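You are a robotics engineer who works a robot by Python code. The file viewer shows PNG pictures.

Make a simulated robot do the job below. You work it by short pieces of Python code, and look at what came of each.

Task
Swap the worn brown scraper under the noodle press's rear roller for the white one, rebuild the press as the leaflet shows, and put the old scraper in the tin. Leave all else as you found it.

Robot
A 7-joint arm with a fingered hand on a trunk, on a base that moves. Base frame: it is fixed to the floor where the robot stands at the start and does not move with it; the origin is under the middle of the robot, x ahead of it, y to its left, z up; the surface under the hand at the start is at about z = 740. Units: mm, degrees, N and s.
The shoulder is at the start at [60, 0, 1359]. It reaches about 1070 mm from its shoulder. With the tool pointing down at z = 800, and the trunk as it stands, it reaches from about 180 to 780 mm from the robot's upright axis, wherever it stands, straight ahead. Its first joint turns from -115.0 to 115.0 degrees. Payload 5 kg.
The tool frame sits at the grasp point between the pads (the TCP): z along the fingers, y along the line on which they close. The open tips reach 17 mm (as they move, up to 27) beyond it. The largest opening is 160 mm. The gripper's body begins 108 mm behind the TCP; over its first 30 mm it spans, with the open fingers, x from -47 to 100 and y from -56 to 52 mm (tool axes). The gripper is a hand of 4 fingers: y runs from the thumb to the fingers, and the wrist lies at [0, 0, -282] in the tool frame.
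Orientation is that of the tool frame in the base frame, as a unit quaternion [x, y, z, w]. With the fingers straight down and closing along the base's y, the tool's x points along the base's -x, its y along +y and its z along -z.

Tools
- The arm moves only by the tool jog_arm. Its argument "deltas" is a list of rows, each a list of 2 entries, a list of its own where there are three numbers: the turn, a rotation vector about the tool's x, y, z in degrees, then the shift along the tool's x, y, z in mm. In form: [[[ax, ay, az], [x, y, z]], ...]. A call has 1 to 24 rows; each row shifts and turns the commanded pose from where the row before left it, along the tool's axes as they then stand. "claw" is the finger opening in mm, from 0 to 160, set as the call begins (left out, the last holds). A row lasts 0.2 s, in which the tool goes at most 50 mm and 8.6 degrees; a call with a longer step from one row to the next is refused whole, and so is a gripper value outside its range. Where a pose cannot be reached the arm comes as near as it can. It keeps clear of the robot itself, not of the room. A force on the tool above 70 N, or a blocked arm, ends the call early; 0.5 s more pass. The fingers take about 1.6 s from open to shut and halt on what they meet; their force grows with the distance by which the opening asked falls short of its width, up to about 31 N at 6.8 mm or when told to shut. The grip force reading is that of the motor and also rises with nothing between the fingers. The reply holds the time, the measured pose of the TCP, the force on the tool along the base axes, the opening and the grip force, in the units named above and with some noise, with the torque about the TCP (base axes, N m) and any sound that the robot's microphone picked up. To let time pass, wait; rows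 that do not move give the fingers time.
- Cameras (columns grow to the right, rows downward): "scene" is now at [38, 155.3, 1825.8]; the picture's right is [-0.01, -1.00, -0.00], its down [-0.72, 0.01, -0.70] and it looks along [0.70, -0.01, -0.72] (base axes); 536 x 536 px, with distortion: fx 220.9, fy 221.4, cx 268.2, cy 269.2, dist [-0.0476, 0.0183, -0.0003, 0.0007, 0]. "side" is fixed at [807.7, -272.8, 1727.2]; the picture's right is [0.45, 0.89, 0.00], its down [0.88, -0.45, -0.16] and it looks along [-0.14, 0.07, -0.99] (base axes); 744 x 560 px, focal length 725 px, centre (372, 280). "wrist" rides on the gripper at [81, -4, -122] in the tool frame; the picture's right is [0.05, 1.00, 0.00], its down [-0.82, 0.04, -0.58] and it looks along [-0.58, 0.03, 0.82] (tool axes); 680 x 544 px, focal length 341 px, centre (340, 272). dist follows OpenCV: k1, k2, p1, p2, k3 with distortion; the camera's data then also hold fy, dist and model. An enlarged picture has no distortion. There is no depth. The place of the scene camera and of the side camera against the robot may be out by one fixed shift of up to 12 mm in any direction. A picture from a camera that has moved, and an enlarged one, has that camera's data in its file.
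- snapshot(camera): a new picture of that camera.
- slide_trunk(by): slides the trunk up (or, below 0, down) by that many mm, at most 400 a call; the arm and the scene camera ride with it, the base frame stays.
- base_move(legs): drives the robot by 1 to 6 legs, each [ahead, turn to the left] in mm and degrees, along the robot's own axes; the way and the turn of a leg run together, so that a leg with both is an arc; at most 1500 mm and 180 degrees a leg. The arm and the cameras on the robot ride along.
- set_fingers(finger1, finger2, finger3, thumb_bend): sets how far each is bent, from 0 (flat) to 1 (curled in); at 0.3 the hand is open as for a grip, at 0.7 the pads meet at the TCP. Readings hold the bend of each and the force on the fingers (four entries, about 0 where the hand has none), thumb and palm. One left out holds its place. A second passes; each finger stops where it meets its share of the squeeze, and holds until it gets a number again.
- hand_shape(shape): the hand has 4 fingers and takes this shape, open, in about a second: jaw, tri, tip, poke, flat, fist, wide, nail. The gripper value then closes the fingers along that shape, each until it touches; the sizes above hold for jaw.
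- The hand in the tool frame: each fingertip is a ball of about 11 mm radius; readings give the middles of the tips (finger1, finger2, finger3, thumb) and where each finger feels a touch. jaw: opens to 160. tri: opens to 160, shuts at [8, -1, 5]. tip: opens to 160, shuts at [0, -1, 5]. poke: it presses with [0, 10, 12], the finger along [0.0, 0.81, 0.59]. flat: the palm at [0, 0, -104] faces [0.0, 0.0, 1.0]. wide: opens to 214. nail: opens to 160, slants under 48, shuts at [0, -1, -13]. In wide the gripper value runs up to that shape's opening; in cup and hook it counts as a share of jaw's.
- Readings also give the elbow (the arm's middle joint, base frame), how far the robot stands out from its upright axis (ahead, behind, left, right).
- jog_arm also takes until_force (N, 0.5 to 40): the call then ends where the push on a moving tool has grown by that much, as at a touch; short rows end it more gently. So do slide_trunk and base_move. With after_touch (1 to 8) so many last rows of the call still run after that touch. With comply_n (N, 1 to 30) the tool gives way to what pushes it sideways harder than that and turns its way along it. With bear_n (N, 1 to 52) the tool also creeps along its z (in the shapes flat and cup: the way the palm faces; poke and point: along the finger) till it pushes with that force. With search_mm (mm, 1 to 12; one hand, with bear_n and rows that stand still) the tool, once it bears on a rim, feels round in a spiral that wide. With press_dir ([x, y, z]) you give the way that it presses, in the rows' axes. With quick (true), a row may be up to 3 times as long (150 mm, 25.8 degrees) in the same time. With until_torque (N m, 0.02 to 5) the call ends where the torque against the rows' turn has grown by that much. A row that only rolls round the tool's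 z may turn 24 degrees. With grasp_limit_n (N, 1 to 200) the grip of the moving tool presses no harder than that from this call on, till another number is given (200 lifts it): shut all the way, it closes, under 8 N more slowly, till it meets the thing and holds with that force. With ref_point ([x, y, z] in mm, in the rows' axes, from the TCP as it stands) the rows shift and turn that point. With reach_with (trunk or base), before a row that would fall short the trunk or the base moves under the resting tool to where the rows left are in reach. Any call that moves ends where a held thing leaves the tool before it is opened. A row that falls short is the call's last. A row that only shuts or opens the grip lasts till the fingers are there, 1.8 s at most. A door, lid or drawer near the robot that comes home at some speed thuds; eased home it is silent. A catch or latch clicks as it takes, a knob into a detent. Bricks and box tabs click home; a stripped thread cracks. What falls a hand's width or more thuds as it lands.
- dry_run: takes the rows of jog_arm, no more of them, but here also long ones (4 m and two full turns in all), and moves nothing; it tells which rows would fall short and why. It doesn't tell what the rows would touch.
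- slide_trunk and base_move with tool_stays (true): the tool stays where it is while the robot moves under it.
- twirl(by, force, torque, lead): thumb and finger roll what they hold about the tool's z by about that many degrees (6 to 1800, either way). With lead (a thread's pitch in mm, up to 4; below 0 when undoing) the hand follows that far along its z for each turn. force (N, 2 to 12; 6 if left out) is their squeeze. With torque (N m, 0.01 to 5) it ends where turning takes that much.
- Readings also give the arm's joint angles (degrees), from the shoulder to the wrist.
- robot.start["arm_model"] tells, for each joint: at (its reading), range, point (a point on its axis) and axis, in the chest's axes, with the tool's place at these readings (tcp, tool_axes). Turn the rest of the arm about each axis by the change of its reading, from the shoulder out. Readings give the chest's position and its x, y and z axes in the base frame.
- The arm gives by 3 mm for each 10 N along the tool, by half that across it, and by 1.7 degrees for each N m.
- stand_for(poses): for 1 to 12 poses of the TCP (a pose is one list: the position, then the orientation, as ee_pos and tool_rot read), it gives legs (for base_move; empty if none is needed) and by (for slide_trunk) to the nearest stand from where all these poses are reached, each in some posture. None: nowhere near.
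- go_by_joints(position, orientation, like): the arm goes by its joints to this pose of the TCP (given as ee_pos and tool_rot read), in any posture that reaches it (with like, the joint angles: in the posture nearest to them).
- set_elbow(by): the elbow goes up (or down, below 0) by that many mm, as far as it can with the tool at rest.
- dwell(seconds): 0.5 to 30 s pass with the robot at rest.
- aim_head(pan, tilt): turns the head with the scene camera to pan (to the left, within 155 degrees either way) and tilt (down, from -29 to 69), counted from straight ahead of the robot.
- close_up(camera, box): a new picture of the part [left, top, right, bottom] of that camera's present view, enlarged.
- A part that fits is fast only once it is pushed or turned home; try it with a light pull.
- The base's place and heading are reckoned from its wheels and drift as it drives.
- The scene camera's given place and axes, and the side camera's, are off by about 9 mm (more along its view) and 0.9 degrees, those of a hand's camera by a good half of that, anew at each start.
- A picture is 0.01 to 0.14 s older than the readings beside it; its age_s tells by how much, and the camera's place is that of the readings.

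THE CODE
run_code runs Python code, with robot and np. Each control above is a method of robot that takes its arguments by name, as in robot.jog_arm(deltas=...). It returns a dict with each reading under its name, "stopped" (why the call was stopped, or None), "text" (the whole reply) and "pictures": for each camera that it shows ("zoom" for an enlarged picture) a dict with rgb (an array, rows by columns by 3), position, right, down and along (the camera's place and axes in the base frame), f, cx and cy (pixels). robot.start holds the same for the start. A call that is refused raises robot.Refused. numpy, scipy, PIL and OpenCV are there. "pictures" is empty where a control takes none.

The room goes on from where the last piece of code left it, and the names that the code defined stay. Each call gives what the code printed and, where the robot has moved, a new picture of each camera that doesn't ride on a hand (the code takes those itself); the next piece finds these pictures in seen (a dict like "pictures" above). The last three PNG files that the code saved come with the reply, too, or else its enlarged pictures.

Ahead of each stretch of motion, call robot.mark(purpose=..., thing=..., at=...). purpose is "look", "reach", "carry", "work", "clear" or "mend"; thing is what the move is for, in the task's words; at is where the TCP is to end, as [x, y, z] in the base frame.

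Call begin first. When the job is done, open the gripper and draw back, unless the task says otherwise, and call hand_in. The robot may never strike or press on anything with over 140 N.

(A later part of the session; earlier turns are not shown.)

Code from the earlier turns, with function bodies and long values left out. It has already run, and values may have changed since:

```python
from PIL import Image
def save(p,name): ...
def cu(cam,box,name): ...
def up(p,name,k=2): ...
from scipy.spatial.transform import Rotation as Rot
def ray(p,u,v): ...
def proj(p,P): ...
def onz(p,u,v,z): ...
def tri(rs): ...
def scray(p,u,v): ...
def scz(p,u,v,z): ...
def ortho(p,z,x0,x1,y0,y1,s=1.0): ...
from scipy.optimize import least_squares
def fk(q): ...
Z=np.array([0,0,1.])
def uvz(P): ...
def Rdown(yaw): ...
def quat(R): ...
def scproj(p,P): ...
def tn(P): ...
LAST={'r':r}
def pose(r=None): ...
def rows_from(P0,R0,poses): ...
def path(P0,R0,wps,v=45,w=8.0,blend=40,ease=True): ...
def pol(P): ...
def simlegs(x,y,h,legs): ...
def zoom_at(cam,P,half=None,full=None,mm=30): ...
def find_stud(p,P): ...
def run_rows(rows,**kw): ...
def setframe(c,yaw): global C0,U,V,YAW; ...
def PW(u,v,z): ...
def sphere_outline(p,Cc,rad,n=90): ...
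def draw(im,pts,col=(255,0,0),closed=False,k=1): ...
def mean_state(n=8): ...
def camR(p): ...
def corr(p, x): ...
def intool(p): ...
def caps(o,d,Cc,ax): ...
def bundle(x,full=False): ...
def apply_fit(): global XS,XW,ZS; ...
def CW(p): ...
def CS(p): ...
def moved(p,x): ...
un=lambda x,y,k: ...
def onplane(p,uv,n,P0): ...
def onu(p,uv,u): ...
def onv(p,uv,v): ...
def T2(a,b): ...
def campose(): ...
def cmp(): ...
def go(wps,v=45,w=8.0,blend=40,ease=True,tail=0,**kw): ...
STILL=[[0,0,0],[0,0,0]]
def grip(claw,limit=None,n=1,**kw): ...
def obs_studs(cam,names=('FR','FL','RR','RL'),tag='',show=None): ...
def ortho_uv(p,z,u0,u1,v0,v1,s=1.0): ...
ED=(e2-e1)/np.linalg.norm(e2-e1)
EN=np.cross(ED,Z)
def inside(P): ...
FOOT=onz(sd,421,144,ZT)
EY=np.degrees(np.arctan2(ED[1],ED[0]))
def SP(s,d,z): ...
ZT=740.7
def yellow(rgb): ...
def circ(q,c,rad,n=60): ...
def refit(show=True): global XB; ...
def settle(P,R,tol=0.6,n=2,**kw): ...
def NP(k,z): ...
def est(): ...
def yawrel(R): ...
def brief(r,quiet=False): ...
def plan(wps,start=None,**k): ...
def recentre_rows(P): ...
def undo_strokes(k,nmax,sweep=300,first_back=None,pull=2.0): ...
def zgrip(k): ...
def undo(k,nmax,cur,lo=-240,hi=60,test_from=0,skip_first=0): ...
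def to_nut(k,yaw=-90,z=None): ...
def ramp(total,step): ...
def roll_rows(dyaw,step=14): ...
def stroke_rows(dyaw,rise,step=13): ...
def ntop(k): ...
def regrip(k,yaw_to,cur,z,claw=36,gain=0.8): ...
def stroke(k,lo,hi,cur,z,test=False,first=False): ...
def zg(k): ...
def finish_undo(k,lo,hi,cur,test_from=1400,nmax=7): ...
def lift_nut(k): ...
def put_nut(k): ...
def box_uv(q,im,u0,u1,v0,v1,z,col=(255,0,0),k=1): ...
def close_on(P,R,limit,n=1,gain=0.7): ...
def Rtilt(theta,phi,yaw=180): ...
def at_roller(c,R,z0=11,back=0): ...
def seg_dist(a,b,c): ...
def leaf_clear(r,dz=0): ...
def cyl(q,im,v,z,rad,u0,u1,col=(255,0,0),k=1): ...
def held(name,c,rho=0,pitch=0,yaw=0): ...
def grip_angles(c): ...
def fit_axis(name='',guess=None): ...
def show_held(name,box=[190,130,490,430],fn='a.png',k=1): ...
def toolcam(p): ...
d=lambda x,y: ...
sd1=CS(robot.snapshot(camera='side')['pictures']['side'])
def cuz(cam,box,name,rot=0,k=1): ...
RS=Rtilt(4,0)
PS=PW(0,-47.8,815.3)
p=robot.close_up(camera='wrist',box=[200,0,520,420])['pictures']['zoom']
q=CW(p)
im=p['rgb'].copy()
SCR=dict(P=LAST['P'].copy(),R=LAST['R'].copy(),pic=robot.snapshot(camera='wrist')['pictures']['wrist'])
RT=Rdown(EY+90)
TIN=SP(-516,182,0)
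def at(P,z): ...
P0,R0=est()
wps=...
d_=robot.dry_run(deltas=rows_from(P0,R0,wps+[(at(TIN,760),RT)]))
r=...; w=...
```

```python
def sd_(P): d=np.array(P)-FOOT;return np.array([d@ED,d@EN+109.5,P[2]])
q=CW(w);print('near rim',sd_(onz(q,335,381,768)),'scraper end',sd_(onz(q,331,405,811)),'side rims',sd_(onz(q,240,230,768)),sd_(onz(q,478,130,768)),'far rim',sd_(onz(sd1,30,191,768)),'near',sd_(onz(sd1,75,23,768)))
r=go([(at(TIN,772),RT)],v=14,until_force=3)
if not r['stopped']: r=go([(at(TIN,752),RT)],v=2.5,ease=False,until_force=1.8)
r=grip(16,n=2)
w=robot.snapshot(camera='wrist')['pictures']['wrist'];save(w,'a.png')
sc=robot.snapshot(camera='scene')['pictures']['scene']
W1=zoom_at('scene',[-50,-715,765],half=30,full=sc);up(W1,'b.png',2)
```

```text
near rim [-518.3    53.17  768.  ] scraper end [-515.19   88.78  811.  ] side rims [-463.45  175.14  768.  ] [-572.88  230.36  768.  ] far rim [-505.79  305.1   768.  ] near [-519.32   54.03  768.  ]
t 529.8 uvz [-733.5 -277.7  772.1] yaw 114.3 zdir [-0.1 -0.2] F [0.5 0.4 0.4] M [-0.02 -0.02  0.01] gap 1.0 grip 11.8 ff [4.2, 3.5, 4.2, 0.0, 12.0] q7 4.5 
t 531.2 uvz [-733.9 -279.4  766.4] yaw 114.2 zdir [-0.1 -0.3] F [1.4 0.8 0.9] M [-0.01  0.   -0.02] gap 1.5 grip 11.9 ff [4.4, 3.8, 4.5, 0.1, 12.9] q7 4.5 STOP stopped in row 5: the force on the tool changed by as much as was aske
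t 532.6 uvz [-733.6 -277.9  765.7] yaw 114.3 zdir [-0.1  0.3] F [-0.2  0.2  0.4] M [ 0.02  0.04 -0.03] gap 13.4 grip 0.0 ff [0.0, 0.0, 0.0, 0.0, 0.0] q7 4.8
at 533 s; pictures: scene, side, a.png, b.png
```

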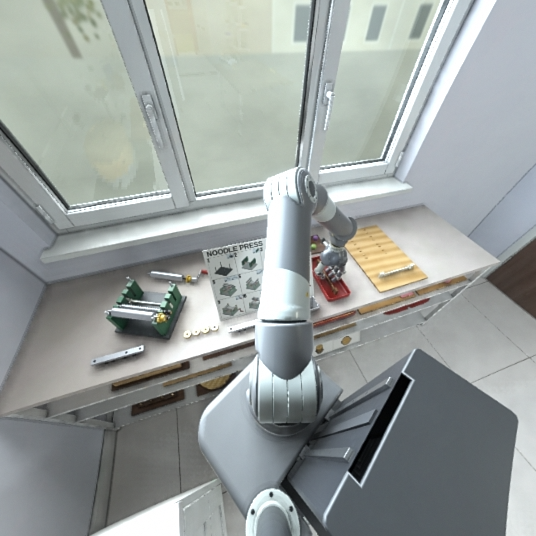

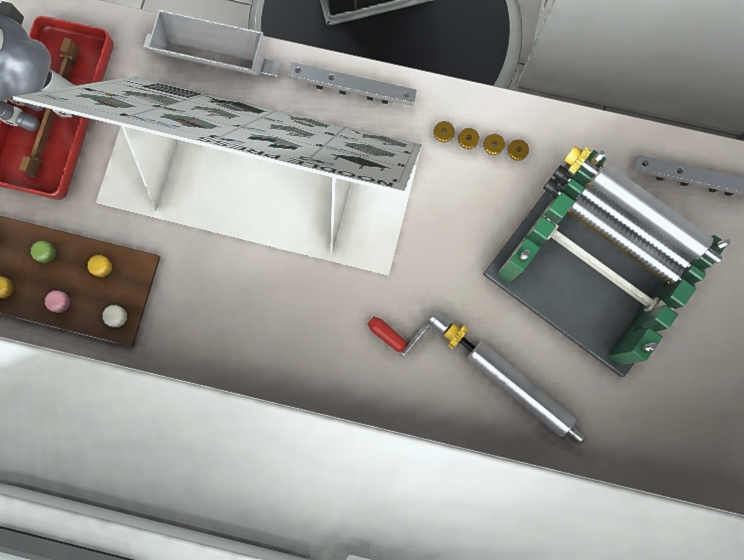

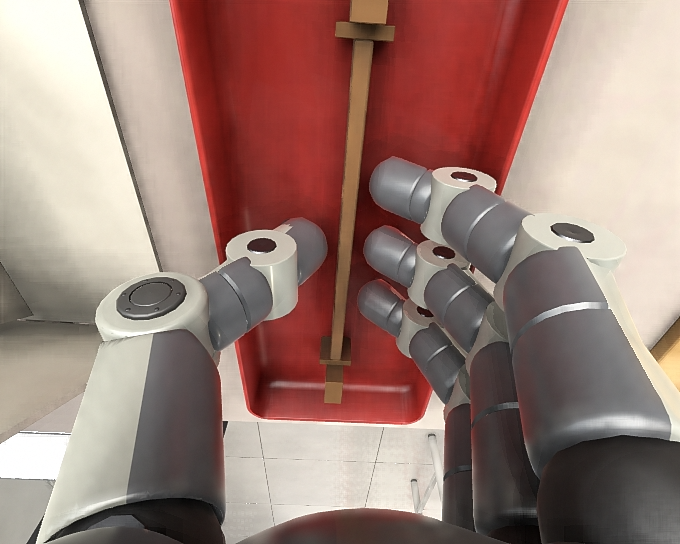

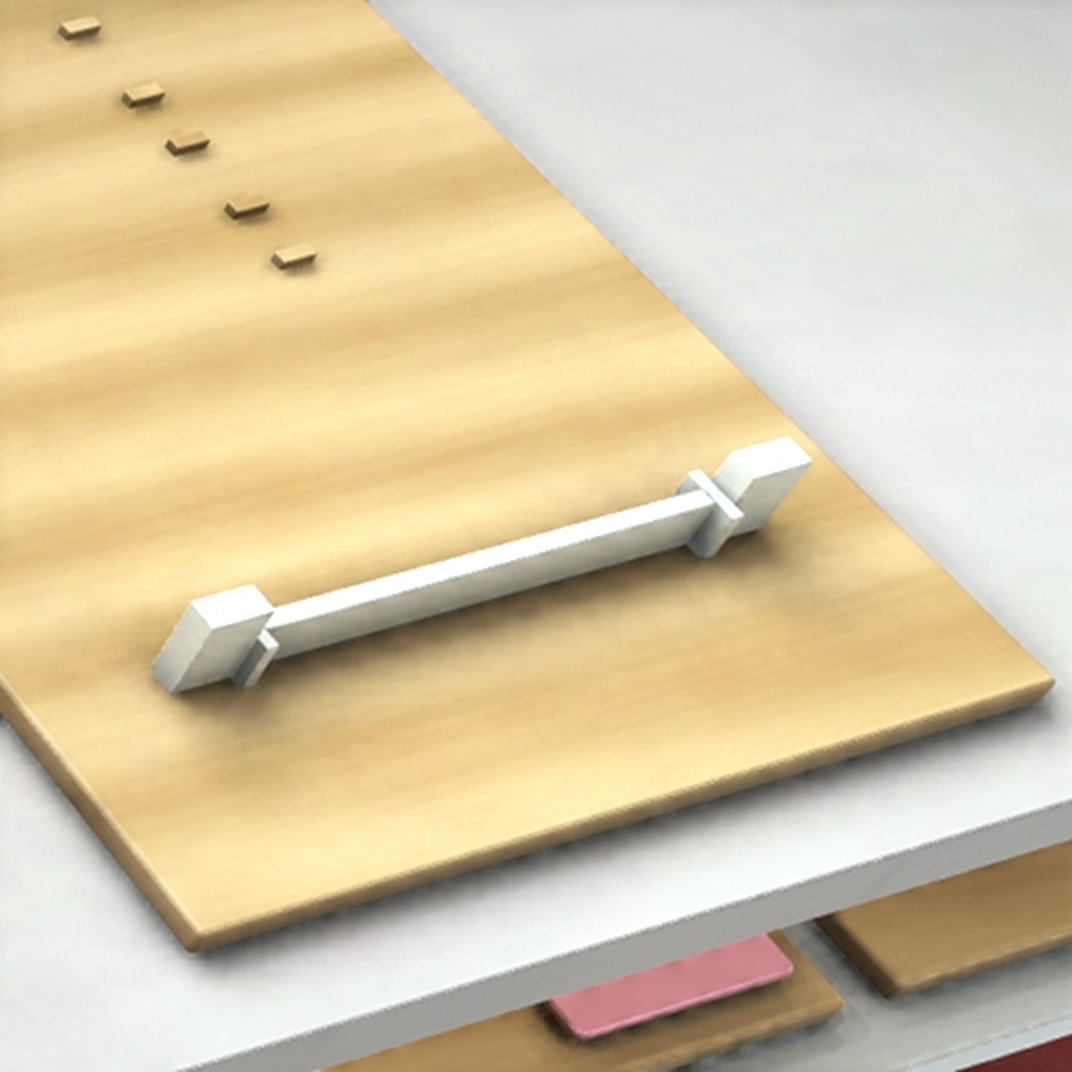

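```python
h=lambda x,y:((x+.5)/2,(y+.5)/2)
a=onz(W1,*h(202,612),776);b=onz(W1,*h(801,449),776);print(sd_(a),sd_(b),np.linalg.norm(a-b),(a+b)/2)
print('edge',sd_(onz(W1,*h(176,1071),ZT)),sd_(onz(W1,*h(1071,798),ZT)))
pt=zoom_at('scene',SP(-540,70,768),half=25,full=sc);up(pt,'a.png',1)
print('tin corner predicted',proj(pt,SP(-573,53,768)),proj(pt,SP(-463,53,768)))
SH=np.array(r['chest position'])+60*np.array(r['chest axes'][0]);print(SH,sd_(SH))
c=(a+b)/2
for off in(0,20):
  for phi in(0,8,11,14,17):
    W=at(c+off*ED,765)+282*(np.cos(np.radians(phi))*Z+np.sin(np.radians(phi))*ED);print(off,phi,round(np.linalg.norm(W-SH)),end=' | ')
```

```text
[-756.69  112.99  776.  ] [-954.46  114.93  776.  ] 197.77653955521464 [ -38.67 -699.75  776.  ]
edge [-688.57    4.02  740.7 ] [-975.22    8.38  740.7 ]
tin corner predicted [358.45 278.72] [120.21 344.09]
[ 166.83  105.57 1124.3 ] [-114.84 -262.99 1124.3 ]
0 0 835 | 0 8 800 | 0 11 788 | 0 14 776 | 0 17 764 | 20 0 817 | 20 8 783 | 20 11 771 | 20 14 758 | 20 17 747 |
at 533 s; pictures: a.png
```

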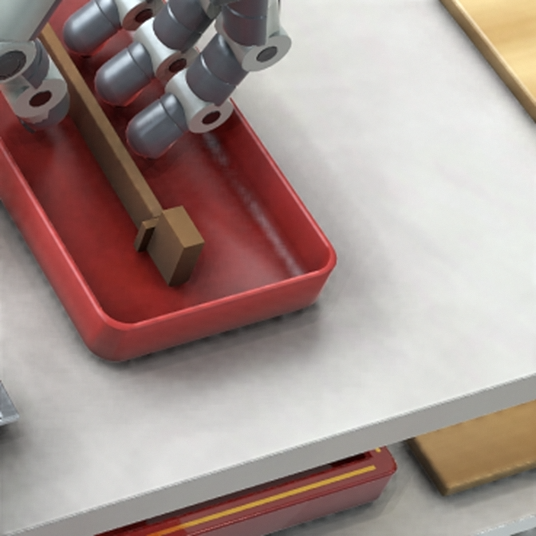

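```python
def Rlean(phi,yaw=None):
    R=Rdown(EY-180 if yaw is None else yaw)
    return Rot.from_rotvec(R[:,1]*np.radians(-phi)).as_matrix()@R
RW=Rlean(5);print(sd_(FOOT-282*RW[:,2]))
Pw=SP(-862+60,108,770)
P0,R0=est()
wps=[(at(P0,835),R0),(SP(-610,150,865),Rdown(EY+115)),(at(Pw,850)+10*ED,RW),(at(Pw,815),RW)]
d_=robot.dry_run(deltas=rows_from(P0,R0,wps+[(Pw,RW)]));print(d_['text'])
if 'every row is in reach' in d_['text']:
    robot.mark(purpose='clear',thing='brown scraper',at=at(P0,835).tolist())
    robot.mark(purpose='reach',thing='white scraper',at=Pw.tolist())
    r=go(wps,v=36,w=7,blend=20,claw=24);print(r['joint angles'])
    w=robot.snapshot(camera='wrist')['pictures']['wrist'];save(w,'a.png')
```

```text
[  24.58  109.5  1024.93]
every row is in reach
fingertips at the last pose, as now bent (base frame): [[25.0, -645.0, 761.0], [6.0, -668.0, 762.0], [-15.0, -690.0, 765.0], [-24.0, -642.0, 764.0]]
t 536.4 uvz [-1026.   -327.9   815.2] yaw -155.8 zdir [-4.2 -2.2] F [ 0.1 -0.8 -0.2] M [0.01 0.02 0.01] gap 24.5 grip 0.1 ff [0.0, 0.0, 0.1, 0.0, 0.0] q7 -87.7 
[83.1, 73.0, -17.7, 39.7, -5.0, 76.3, -87.7]
at 536 s; pictures: scene, side, a.png
```

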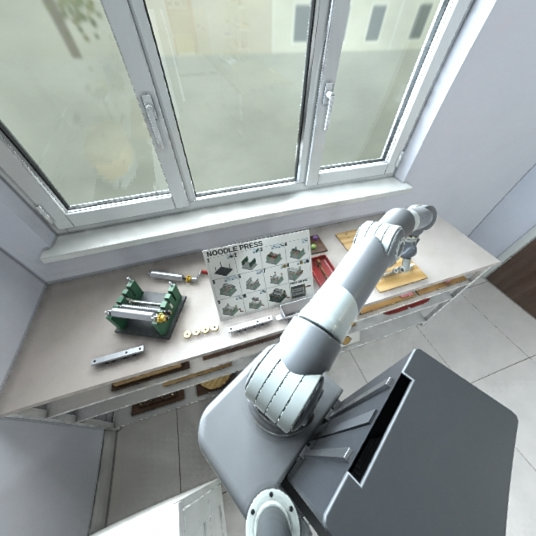

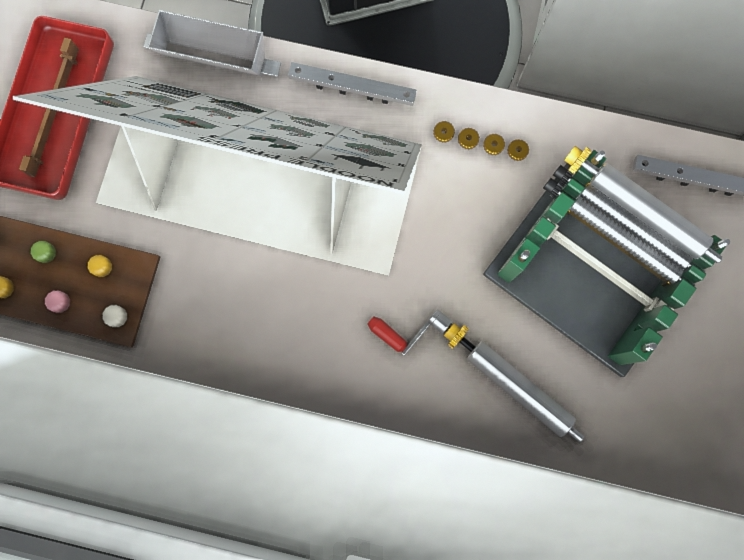

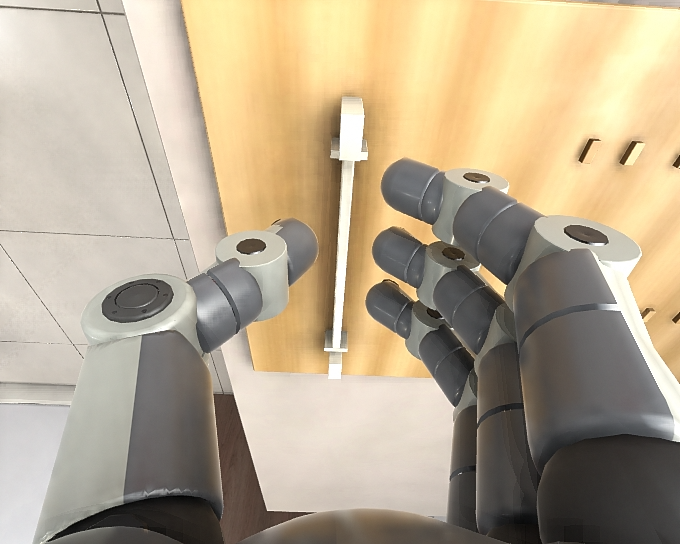

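```python
za=robot.close_up(camera='wrist',box=[292,85,406,176])['pictures']['zoom'];zb=robot.close_up(camera='wrist',box=[280,305,394,396])['pictures']['zoom']
Image.fromarray(np.hstack([za['rgb'],zb['rgb']])).save('a.png')
```

```text
at 536 s; pictures: a.png
```

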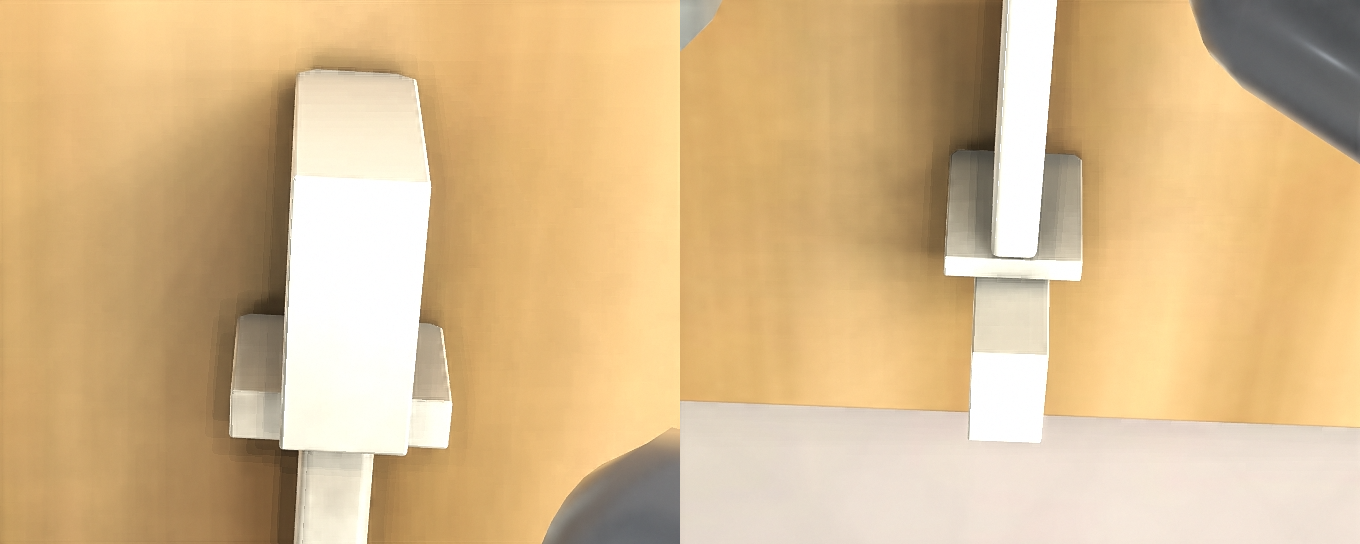

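```python
qa,qb=CW(za),CW(zb)
def scr_pts(x,dims):
    s0,d0,z0,yw=x;hb,wb,hc,wc,ci=dims
    e=Rot.from_euler('z',yw,degrees=True).apply(ED);n=np.cross(e,Z);c=SP(s0,d0,z0)
    f=lambda a,b,h:c+a*e+b*n+h*Z
    return [(qa,(295,176),f(99.7,-wb,hb)),(qa,(431,181),f(99.7,wb,hb)),(qa,(280,450),f(80,-wb,hb)),(qa,(408,456),f(80,wb,hb)),
            (qa,(298,70),f(99.7,-wb,0)),(qa,(416,76),f(99.7,wb,0)),(qa,(230,391),f(79.5,-wc,hc)),(qa,(452,401),f(79.5,wc,hc)),(qa,(230,437),f(ci,-wc,hc)),(qa,(449,448),f(ci,wc,hc)),
            (qb,(969-680,440),f(-99.7,-wb,hb)),(qb,(1042-680,442),f(-99.7,wb,hb)),(qb,(972-680,352),f(-80,-wb,hb)),(qb,(1048-680,354),f(-80,wb,hb)),
            (qb,(944-680,257),f(-ci,-wc,hc)),(qb,(1082-680,261),f(-ci,wc,hc)),(qb,(952-680,150),f(-ci,-wc,0)),(qb,(1082-680,155),f(-ci,wc,0))]
f_=lambda x:np.concatenate([proj(a,c)-np.array(b) for a,b,c in scr_pts(x[:4],x[4:])])
s_=least_squares(f_,[-862,108,747,0,29,4.5,17,9.3,76]);print(s_.x,np.abs(s_.fun).max());WS=s_.x
print('board near edge',sd_(onz(CW(w),620,5,WS[2])),'hand',sd_(est()[0]))
```

```text
[-855.02  106.82  749.76    0.09   29.62    4.87   17.65    9.06   75.81] 2.829496983430431
board near edge [-714.25  216.29  749.76] hand [-802.89  106.7   815.16]
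at 536 s; pictures: none, as the robot has not moved
```

```python
RW=Rlean(3);Pw=SP(-795,106.9,772.8)
r=go([(at(Pw,790),RW),(Pw,RW)],v=8,blend=4,until_force=2.5);print(r.get('touch'))
r=close_on(Pw,RW,10,n=4,gain=0.5)
P0,R0=est();print(sd_(P0))
if r['finger forces'][4]>3:
    robot.mark(purpose='carry',thing='white scraper',at=(P0+80*ED).tolist())
    r=go([(P0+[0,0,6]+6*ED,R0),(P0+[0,0,6]+74*ED,R0),(P0+[0,0,4]+80*ED,R0)],v=16,blend=4)
    r=go([(P0+[0,0,-4]+80*ED,R0)],v=2,ease=False,until_force=1.5)
    r=grip(20,n=1)
w=robot.snapshot(camera='wrist')['pictures']['wrist'];save(w,'a.png')
```

```text
t 538.6 uvz [-1017.1  -326.2   771.9] yaw -155.9 zdir [-3.  -1.5] F [-0.3 -0.4 -0.5] M [0.   0.01 0.  ] gap 24.5 grip 0.1 ff [0.0, 0.0, 0.0, 0.0, 0.0] q7 -86.9 
None
t 540.1 uvz [-1018.5  -324.2   772.6] yaw -155.7 zdir [-3. -1.] F [0.2 0.1 0.3] M [-0.01  0.02  0.  ] gap 4.0 grip 9.8 ff [1.7, 2.1, 1.6, 0.0, 5.7] q7 -87.1 
   touch [[-991.5, -312.6, 764.6], [-1018.6, -325.1, 767.1], [-1045.6, -340.4, 767.5], [-1019.3, -319.2, 768.9]]
[-794.43  106.39  772.63]
t 542.0 uvz [-946.  -291.4  777. ] yaw -155.8 zdir [-2.6 -1.1] F [ 0.4  1.  -0.6] M [ 0.02 -0.01 -0.02] gap 3.4 grip 9.8 ff [3.1, 2.9, 2.8, 0.0, 8.8] q7 -81.9 
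t 543.5 uvz [-945.9 -292.   772.3] yaw -155.8 zdir [-2.9 -1.2] F [ 0.1  0.4 -0.1] M [-0.04 -0.01  0.02] gap 3.8 grip 9.8 ff [3.2, 3.1, 3.1, 0.0, 9.3] q7 -81.3 STOP stopped in row 5: the force on the tool changed by as much as was aske
t 544.6 uvz [-946.1 -291.7  771.8] yaw -155.8 zdir [-3.  -1.2] F [0.2 0.  0.5] M [-0.02  0.04 -0.02] gap 20.6 grip 0.1 ff [0.1, 0.0, 0.0, 0.0, 0.0] q7 -81.4
at 545 s; pictures: scene, side, a.png
```

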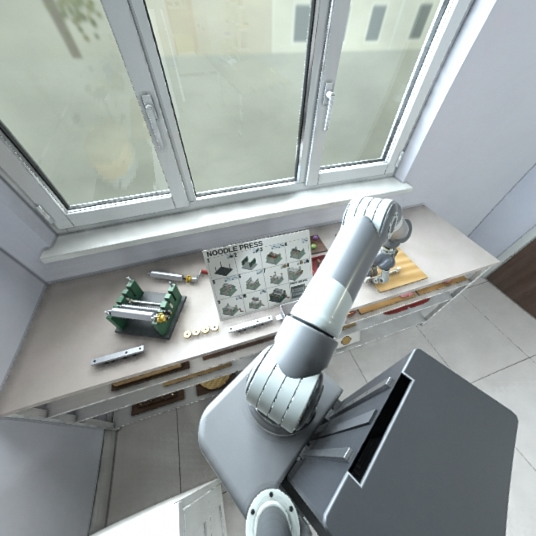

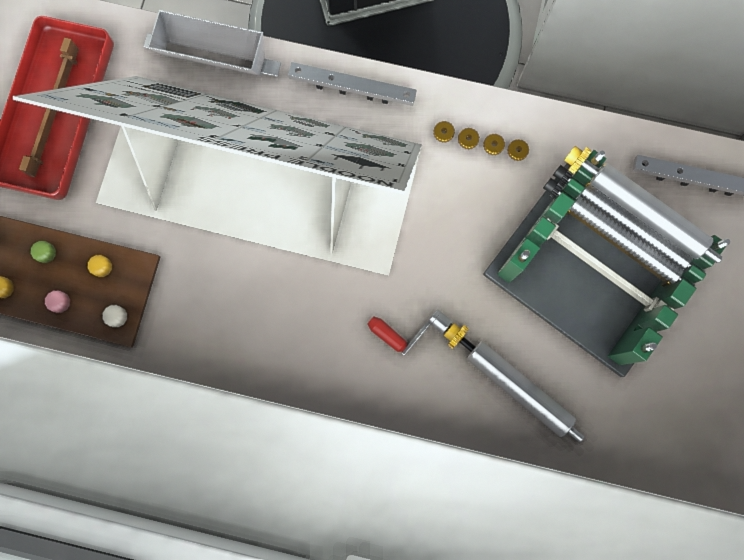

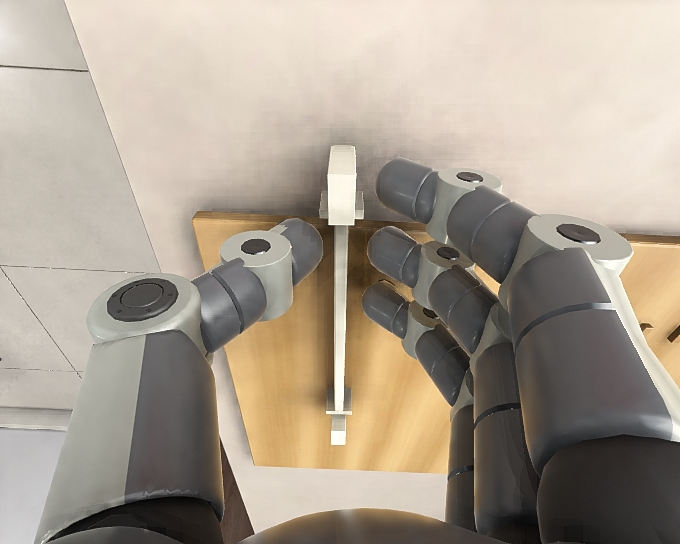

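```python
q=CW(w);a=sd_(onz(q,341.5,187.5,779.4));b=sd_(onz(q,338.3,437.5,779.4));print(a,b,np.linalg.norm(a-b))
cs=(a+b)/2;yw=-np.degrees(np.arctan2(a[1]-b[1],a[0]-b[0]));print(cs,yw)
Rw=Rdown(EY-180+yw);Rw=Rot.from_rotvec(Rw[:,0]*np.radians(-4)).as_matrix()@Rw
print('wrist offset',sd_(FOOT-282*Rw[:,2]))
if sd_(FOOT-282*Rw[:,2])[1]>109.5:
    Rw=Rdown(EY-180+yw);Rw=Rot.from_rotvec(Rw[:,0]*np.radians(4)).as_matrix()@Rw;print('flipped',sd_(FOOT-282*Rw[:,2]))
Pw=SP(cs[0]+2,cs[1]-0.2,770.8)
robot.mark(purpose='reach',thing='white scraper',at=Pw.tolist())
P0,R0=est()
r=brief(run_rows([STILL]+plan([(P0+[0,0,10],R0),(at(Pw,782),Rw),(at(Pw,776),Rw)],v=14,blend=5),claw=28))
r=go([(Pw,Rw)],v=2.5,until_force=2.5);print(r.get('touch'))
r=close_on(Pw,Rw,14,n=5,gain=0.5)
NEW=dict(P=LAST['P'].copy(),R=LAST['R'].copy(),pic=robot.snapshot(camera='wrist')['pictures']['wrist'])
save(NEW['pic'],'a.png')
```

```text
[-680.97  102.76  779.4 ] [-865.32  110.44  779.4 ] 184.51174646665743
[-773.15  106.6   779.4 ] 2.3863233172622476
wrist offset [  -0.82   89.85 1025.31]
t 546.9 uvz [-996.  -314.4  776.3] yaw -153.4 zdir [ 1.9 -3.4] F [ 0.1 -0.2 -0.4] M [ 0.01  0.02 -0.01] gap 28.0 grip 0.1 ff [0.1, 0.1, 0.1, 0.1, 0.0] q7 -91.5 
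t 548.0 uvz [-997.3 -314.5  771.2] yaw -153.4 zdir [ 1.8 -3.4] F [0.1 0.3 0.2] M [-0.02 -0.01  0.01] gap 28.0 grip 0.0 ff [0.0, 0.0, 0.1, 0.1, 0.0] q7 -91.5 
None
t 549.6 uvz [-997.8 -314.6  770.8] yaw -153.4 zdir [ 1.9 -3.4] F [0.1 0.  0.3] M [ 0.05  0.02 -0.02] gap 2.0 grip 14.0 ff [3.0, 3.4, 2.7, 0.0, 9.2] q7 -91.5 
   touch [[-970.7, -302.0, 765.6], [-997.6, -316.5, 764.7], [-1024.4, -330.3, 764.7], [-999.6, -310.5, 765.4]]
at 550 s; pictures: scene, side, a.png
```

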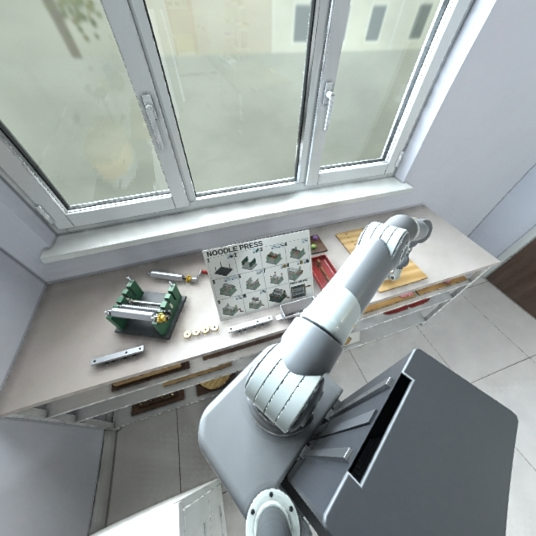

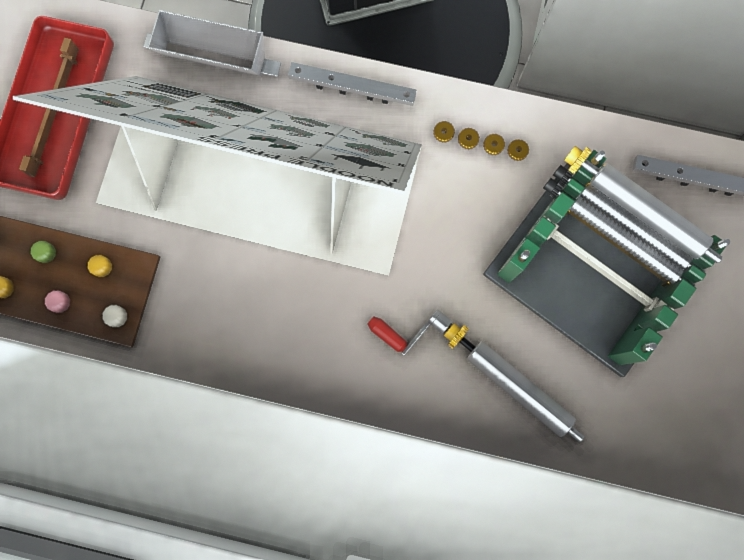

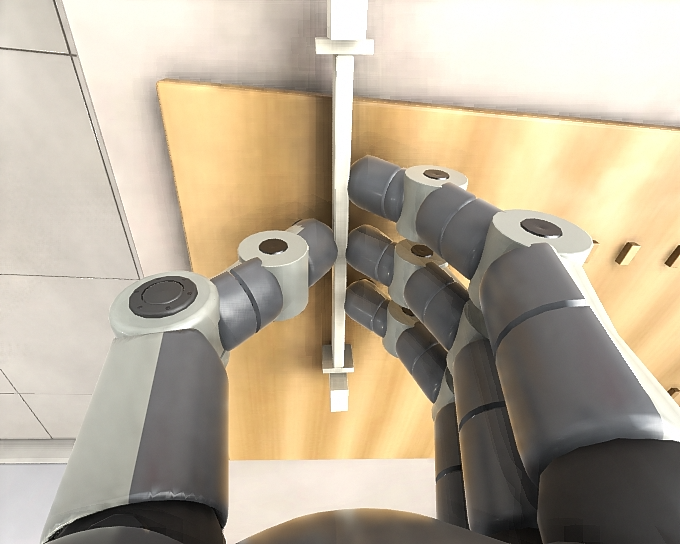

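```python
P0,R0=est();RI=Rtilt(-4,0)
robot.mark(purpose='carry',thing='white scraper',at=PW(0,-47,817).tolist())
wps=[(P0+[0,0,60],R0),(SP(-690,130,1000),R0),(SP(-560,170,1080),Rtilt(-4,0,-158)),(SP(-250,225,1080),Rtilt(-4,0,-165)),(SP(60,235,1080),Rtilt(-4,0,-175)),(PW(-15,-48,1040),RI),(PW(0,-47,950),RI),(PW(0,-47,886),RI)]
r=go(wps,v=42,blend=35,tail=1);print(r['joint angles'])
w=robot.snapshot(camera='wrist')['pictures']['wrist']
za=robot.close_up(camera='wrist',box=[280,0,420,112])['pictures']['zoom'];zb=robot.close_up(camera='wrist',box=[265,320,405,432])['pictures']['zoom']
Image.fromarray(np.hstack([za['rgb'],zb['rgb']])).save('a.png')
s1=zoom_at('side',PW(-88,-47,865),mm=30);s2=zoom_at('side',PW(88,-47,865),mm=30)
Image.fromarray(np.hstack([s1['rgb'],s2['rgb']])).save('b.png')
```

```text
t 557.3 uvz [  2.6 -47.9 880.8] yaw -180.0 zdir [-0.4 -4.3] F [-0.3 -0.3  0.6] M [ 0.02  0.01 -0.04] gap 1.6 grip 14.1 ff [3.7, 4.9, 3.2, 0.0, 11.8] q7 47.7 
[-7.1, 45.2, 0.9, 82.1, -21.8, 59.6, 47.7]
at 557 s; pictures: scene, side, a.png, b.png
```

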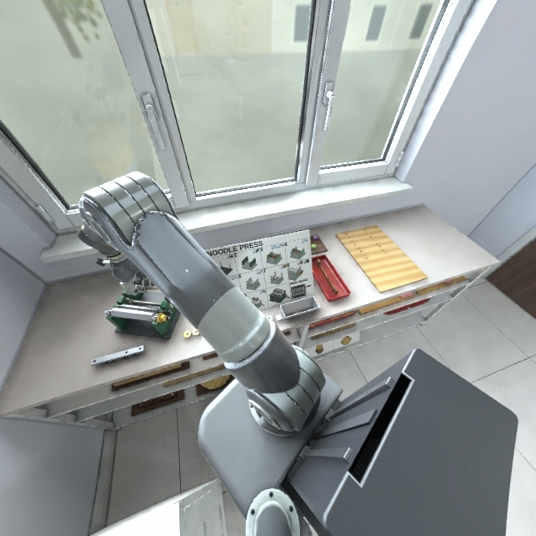

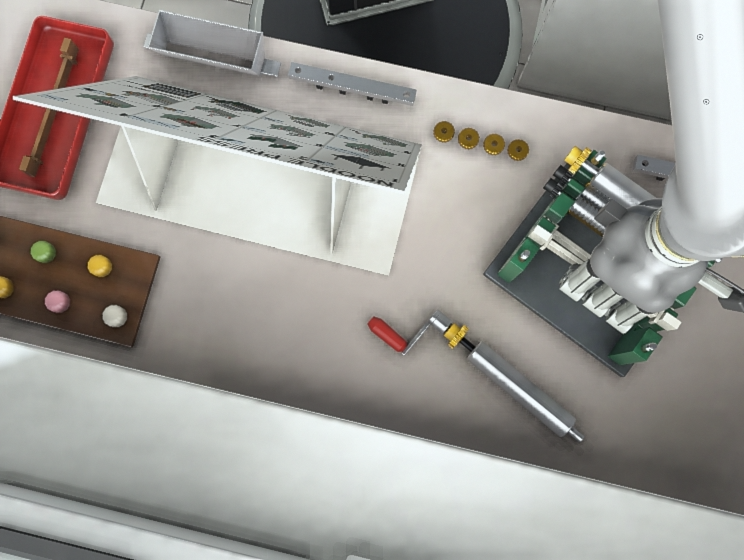

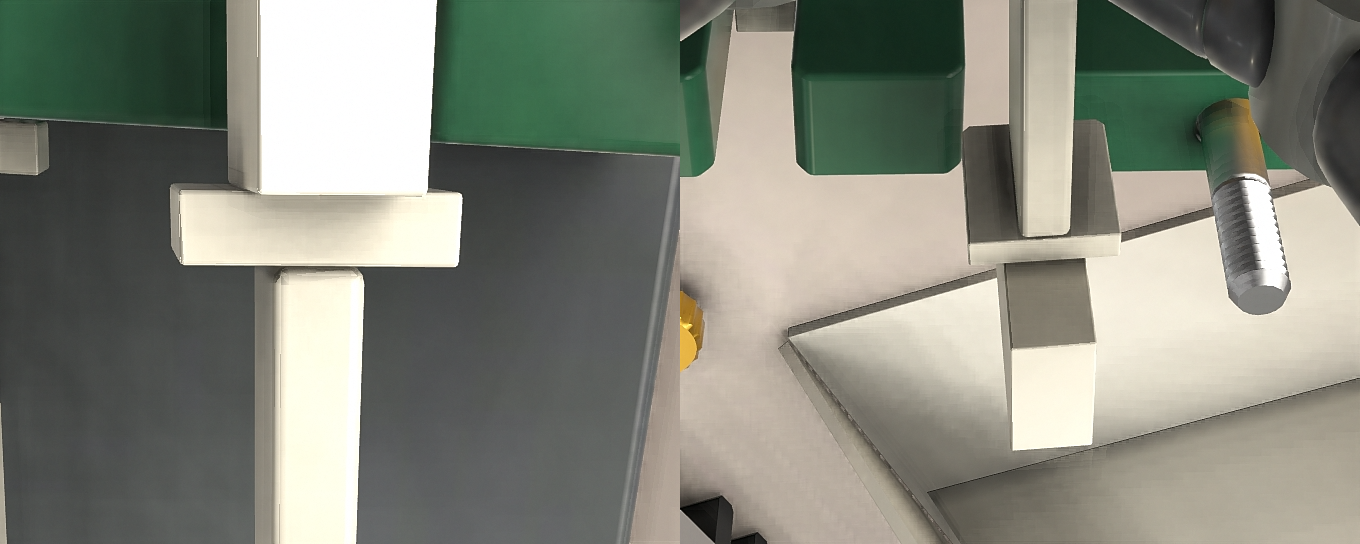

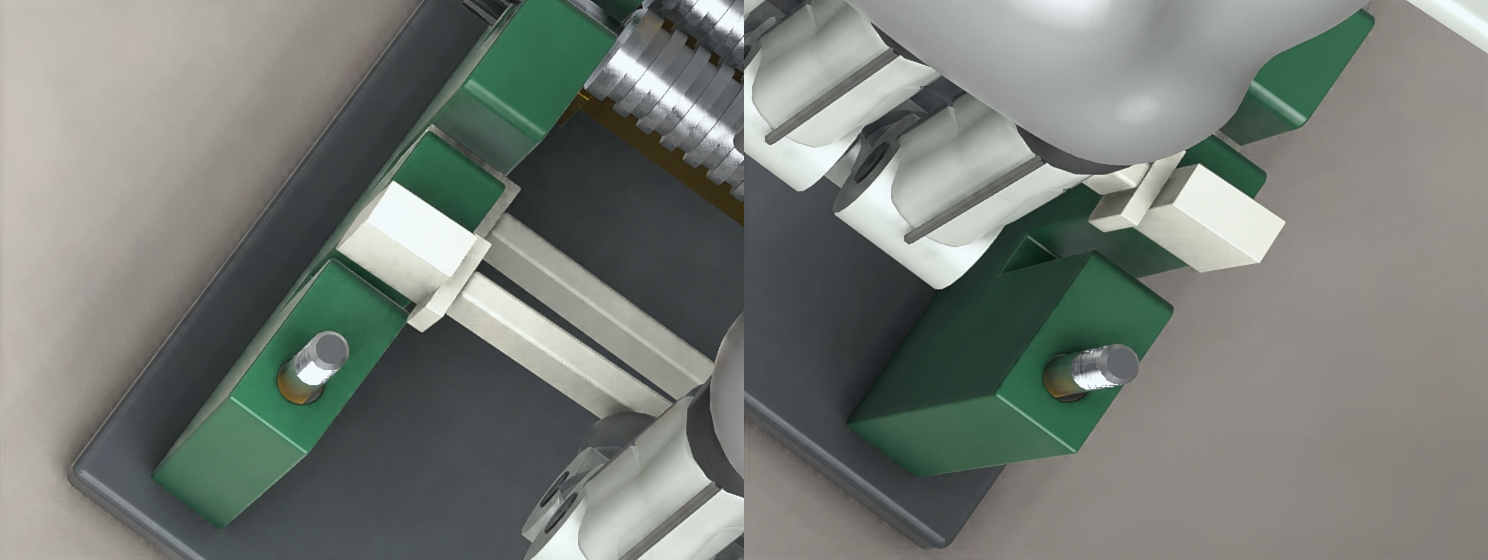

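```python
import inspect
w=robot.snapshot(camera='wrist')['pictures']['wrist']
s=robot.snapshot(camera='side')['pictures']['side']
from PIL import Image
Image.fromarray(w['rgb']).resize((1360,1088),Image.LANCZOS).save('w.png')
Image.fromarray(s['rgb']).resize((1488,1120),Image.LANCZOS).save('s.png')
print(uvz(est()[0]))
```

```text
[  2.65 -47.94 880.82]
at 557 s; pictures: w.png, s.png
```

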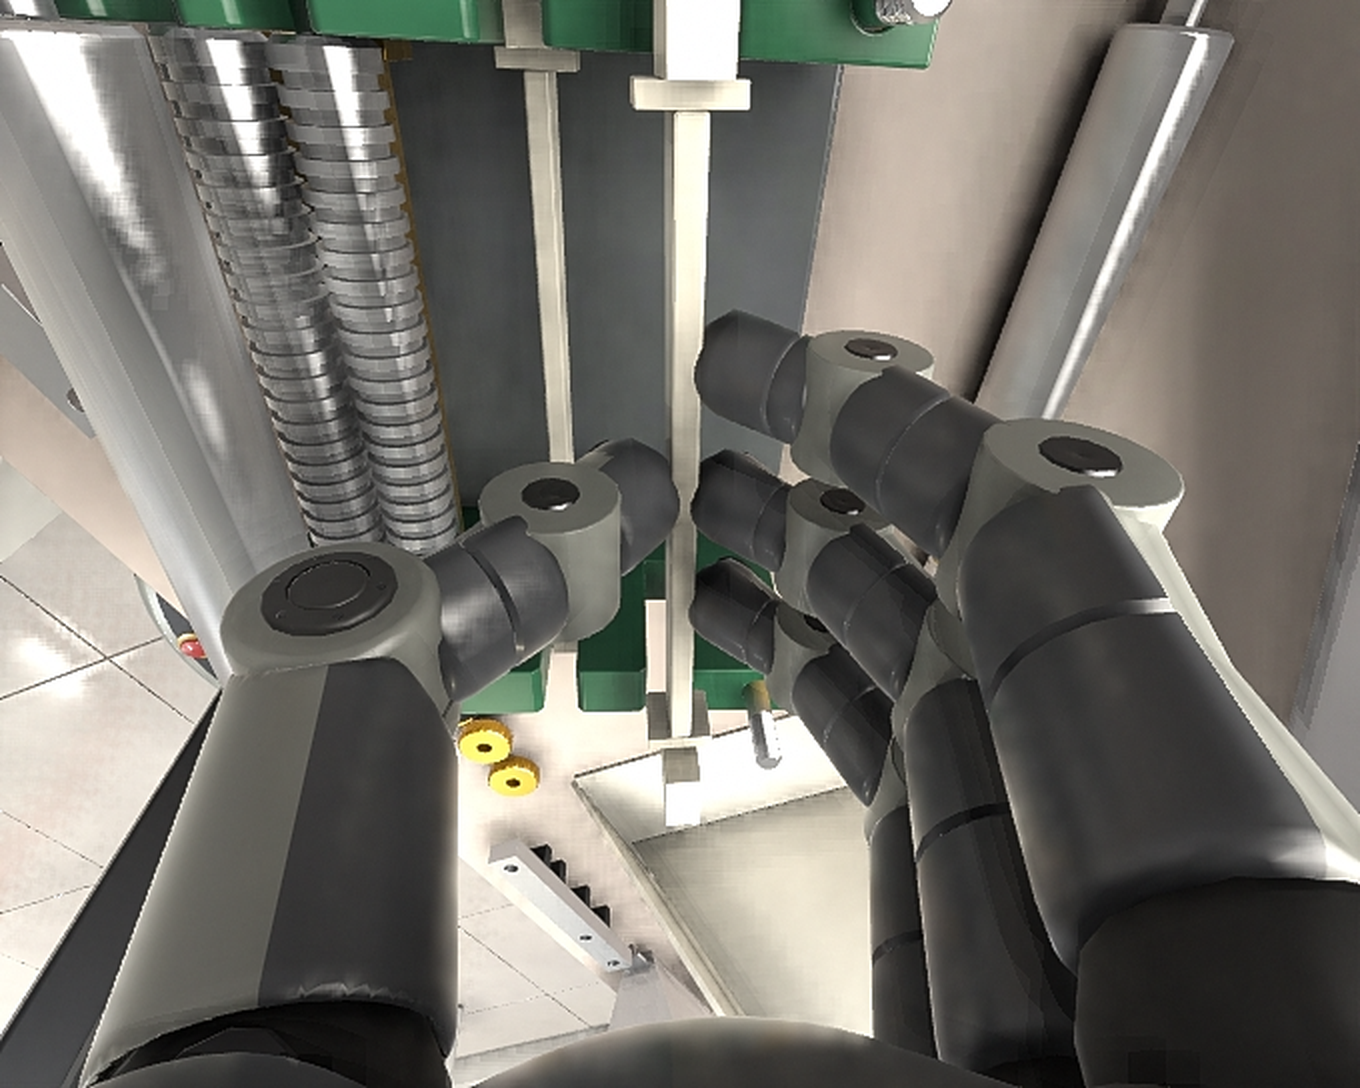

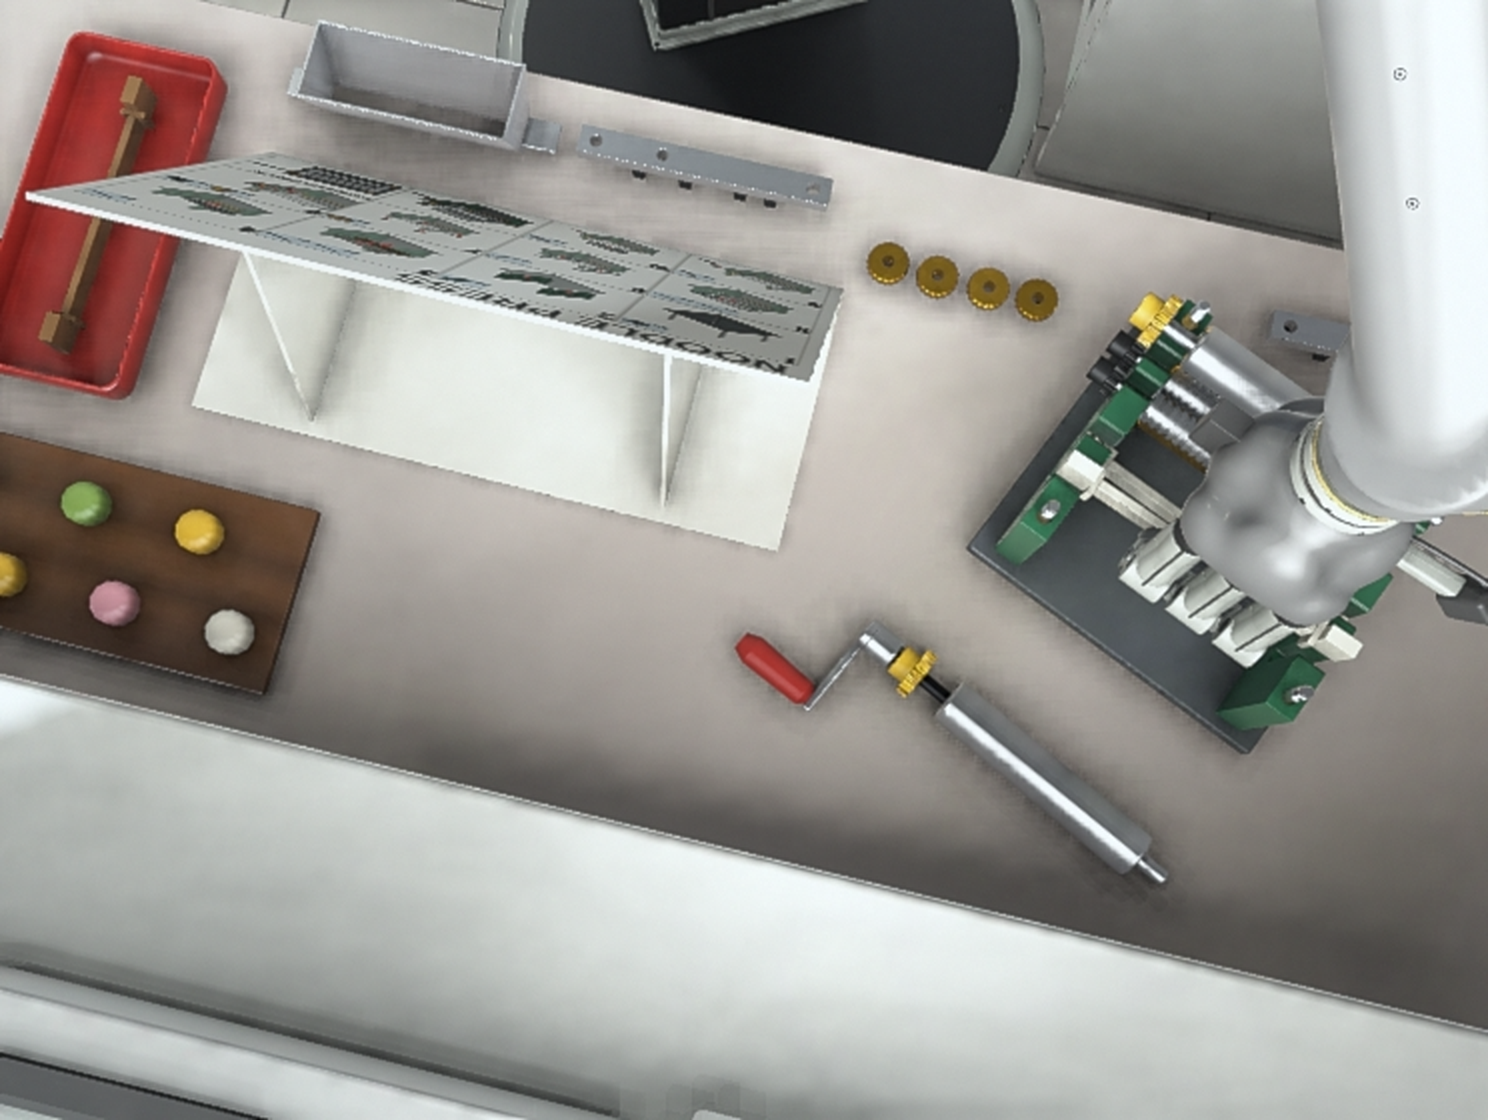

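```python
za=cuz('wrist',[280,0,420,112],'za.png',k=1.5)
zb=cuz('wrist',[265,320,405,432],'zb.png',k=1.5)
print(za['rgb'].shape, uvz(CW(za)['position']), uvz(CS(s)['position']))
qa,qb=CW(za),CW(zb)
for nm,q,pts in (('a blocktop',qa,[(259,192),(428,195)]),('a collartop',qa,[(180,189),(462,193),(183,264),(458,266)]),('b blocktop',qb,[(331,349),(416,343),(413,445),(333,450)]),('b collartop',qb,[(289,244),(440,233)]),('b collarbot',qb,[(283,127),(424,120)])):
    for z in (860,877,889.5):
        print(nm,z,[np.round(uvz(onz(q,*p,z))[:2],1).tolist() for p in pts])
for nm,q,pts in (('s1',CS(s1),[(394,181),(477,236),(450,277),(366,221)]),('s2',CS(s2),[(455,164),(541,222),(514,262),(427,205)])):
    for z in (886,889.5):
        print(nm,z,[np.round(uvz(onz(q,*p,z))[:2],1).tolist() for p in pts])
```

```text
(544, 680, 3) [  83.04  -32.86 1003.45] [-124.86 -324.3  1721.2 ]
a blocktop 860 [[78.4, -40.2], [78.8, -52.4]]
a blocktop 877 [[78.9, -39.3], [79.3, -50.1]]
a blocktop 889.5 [[79.3, -38.7], [79.7, -48.4]]
a collartop 860 [[78.3, -34.5], [79.1, -54.8], [73.8, -34.8], [74.6, -55.0]]
a collartop 877 [[78.8, -34.3], [79.5, -52.2], [74.9, -34.6], [75.6, -52.4]]
a collartop 889.5 [[79.3, -34.2], [79.9, -50.3], [75.7, -34.4], [76.3, -50.5]]
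b blocktop 860 [[-126.2, -48.4], [-125.3, -60.7], [-151.5, -62.1], [-152.1, -49.7]]
b blocktop 877 [[-101.4, -46.6], [-100.6, -57.4], [-123.7, -58.6], [-124.3, -47.7]]
b blocktop 889.5 [[-83.2, -45.2], [-82.4, -55.0], [-103.2, -56.1], [-103.8, -46.3]]
b collartop 860 [[-102.2, -41.7], [-100.5, -62.2]]
b collartop 877 [[-80.2, -40.7], [-78.7, -58.8]]
b collartop 889.5 [[-64.1, -39.9], [-62.7, -56.2]]
b collarbot 860 [[-78.7, -40.3], [-77.8, -58.4]]
b collarbot 877 [[-59.6, -39.5], [-58.7, -55.3]]
b collarbot 889.5 [[-45.5, -38.8], [-44.7, -53.1]]
s1 886 [[-99.9, -44.2], [-80.5, -43.4], [-80.0, -53.4], [-99.6, -54.2]]
s1 889.5 [[-100.0, -45.4], [-80.7, -44.6], [-80.2, -54.5], [-99.7, -55.3]]
s2 886 [[78.8, -38.3], [98.3, -37.6], [98.5, -47.3], [79.0, -48.3]]
s2 889.5 [[78.0, -39.5], [97.4, -38.8], [97.5, -48.4], [78.1, -49.4]]
at 557 s; pictures: za.png, zb.png
```

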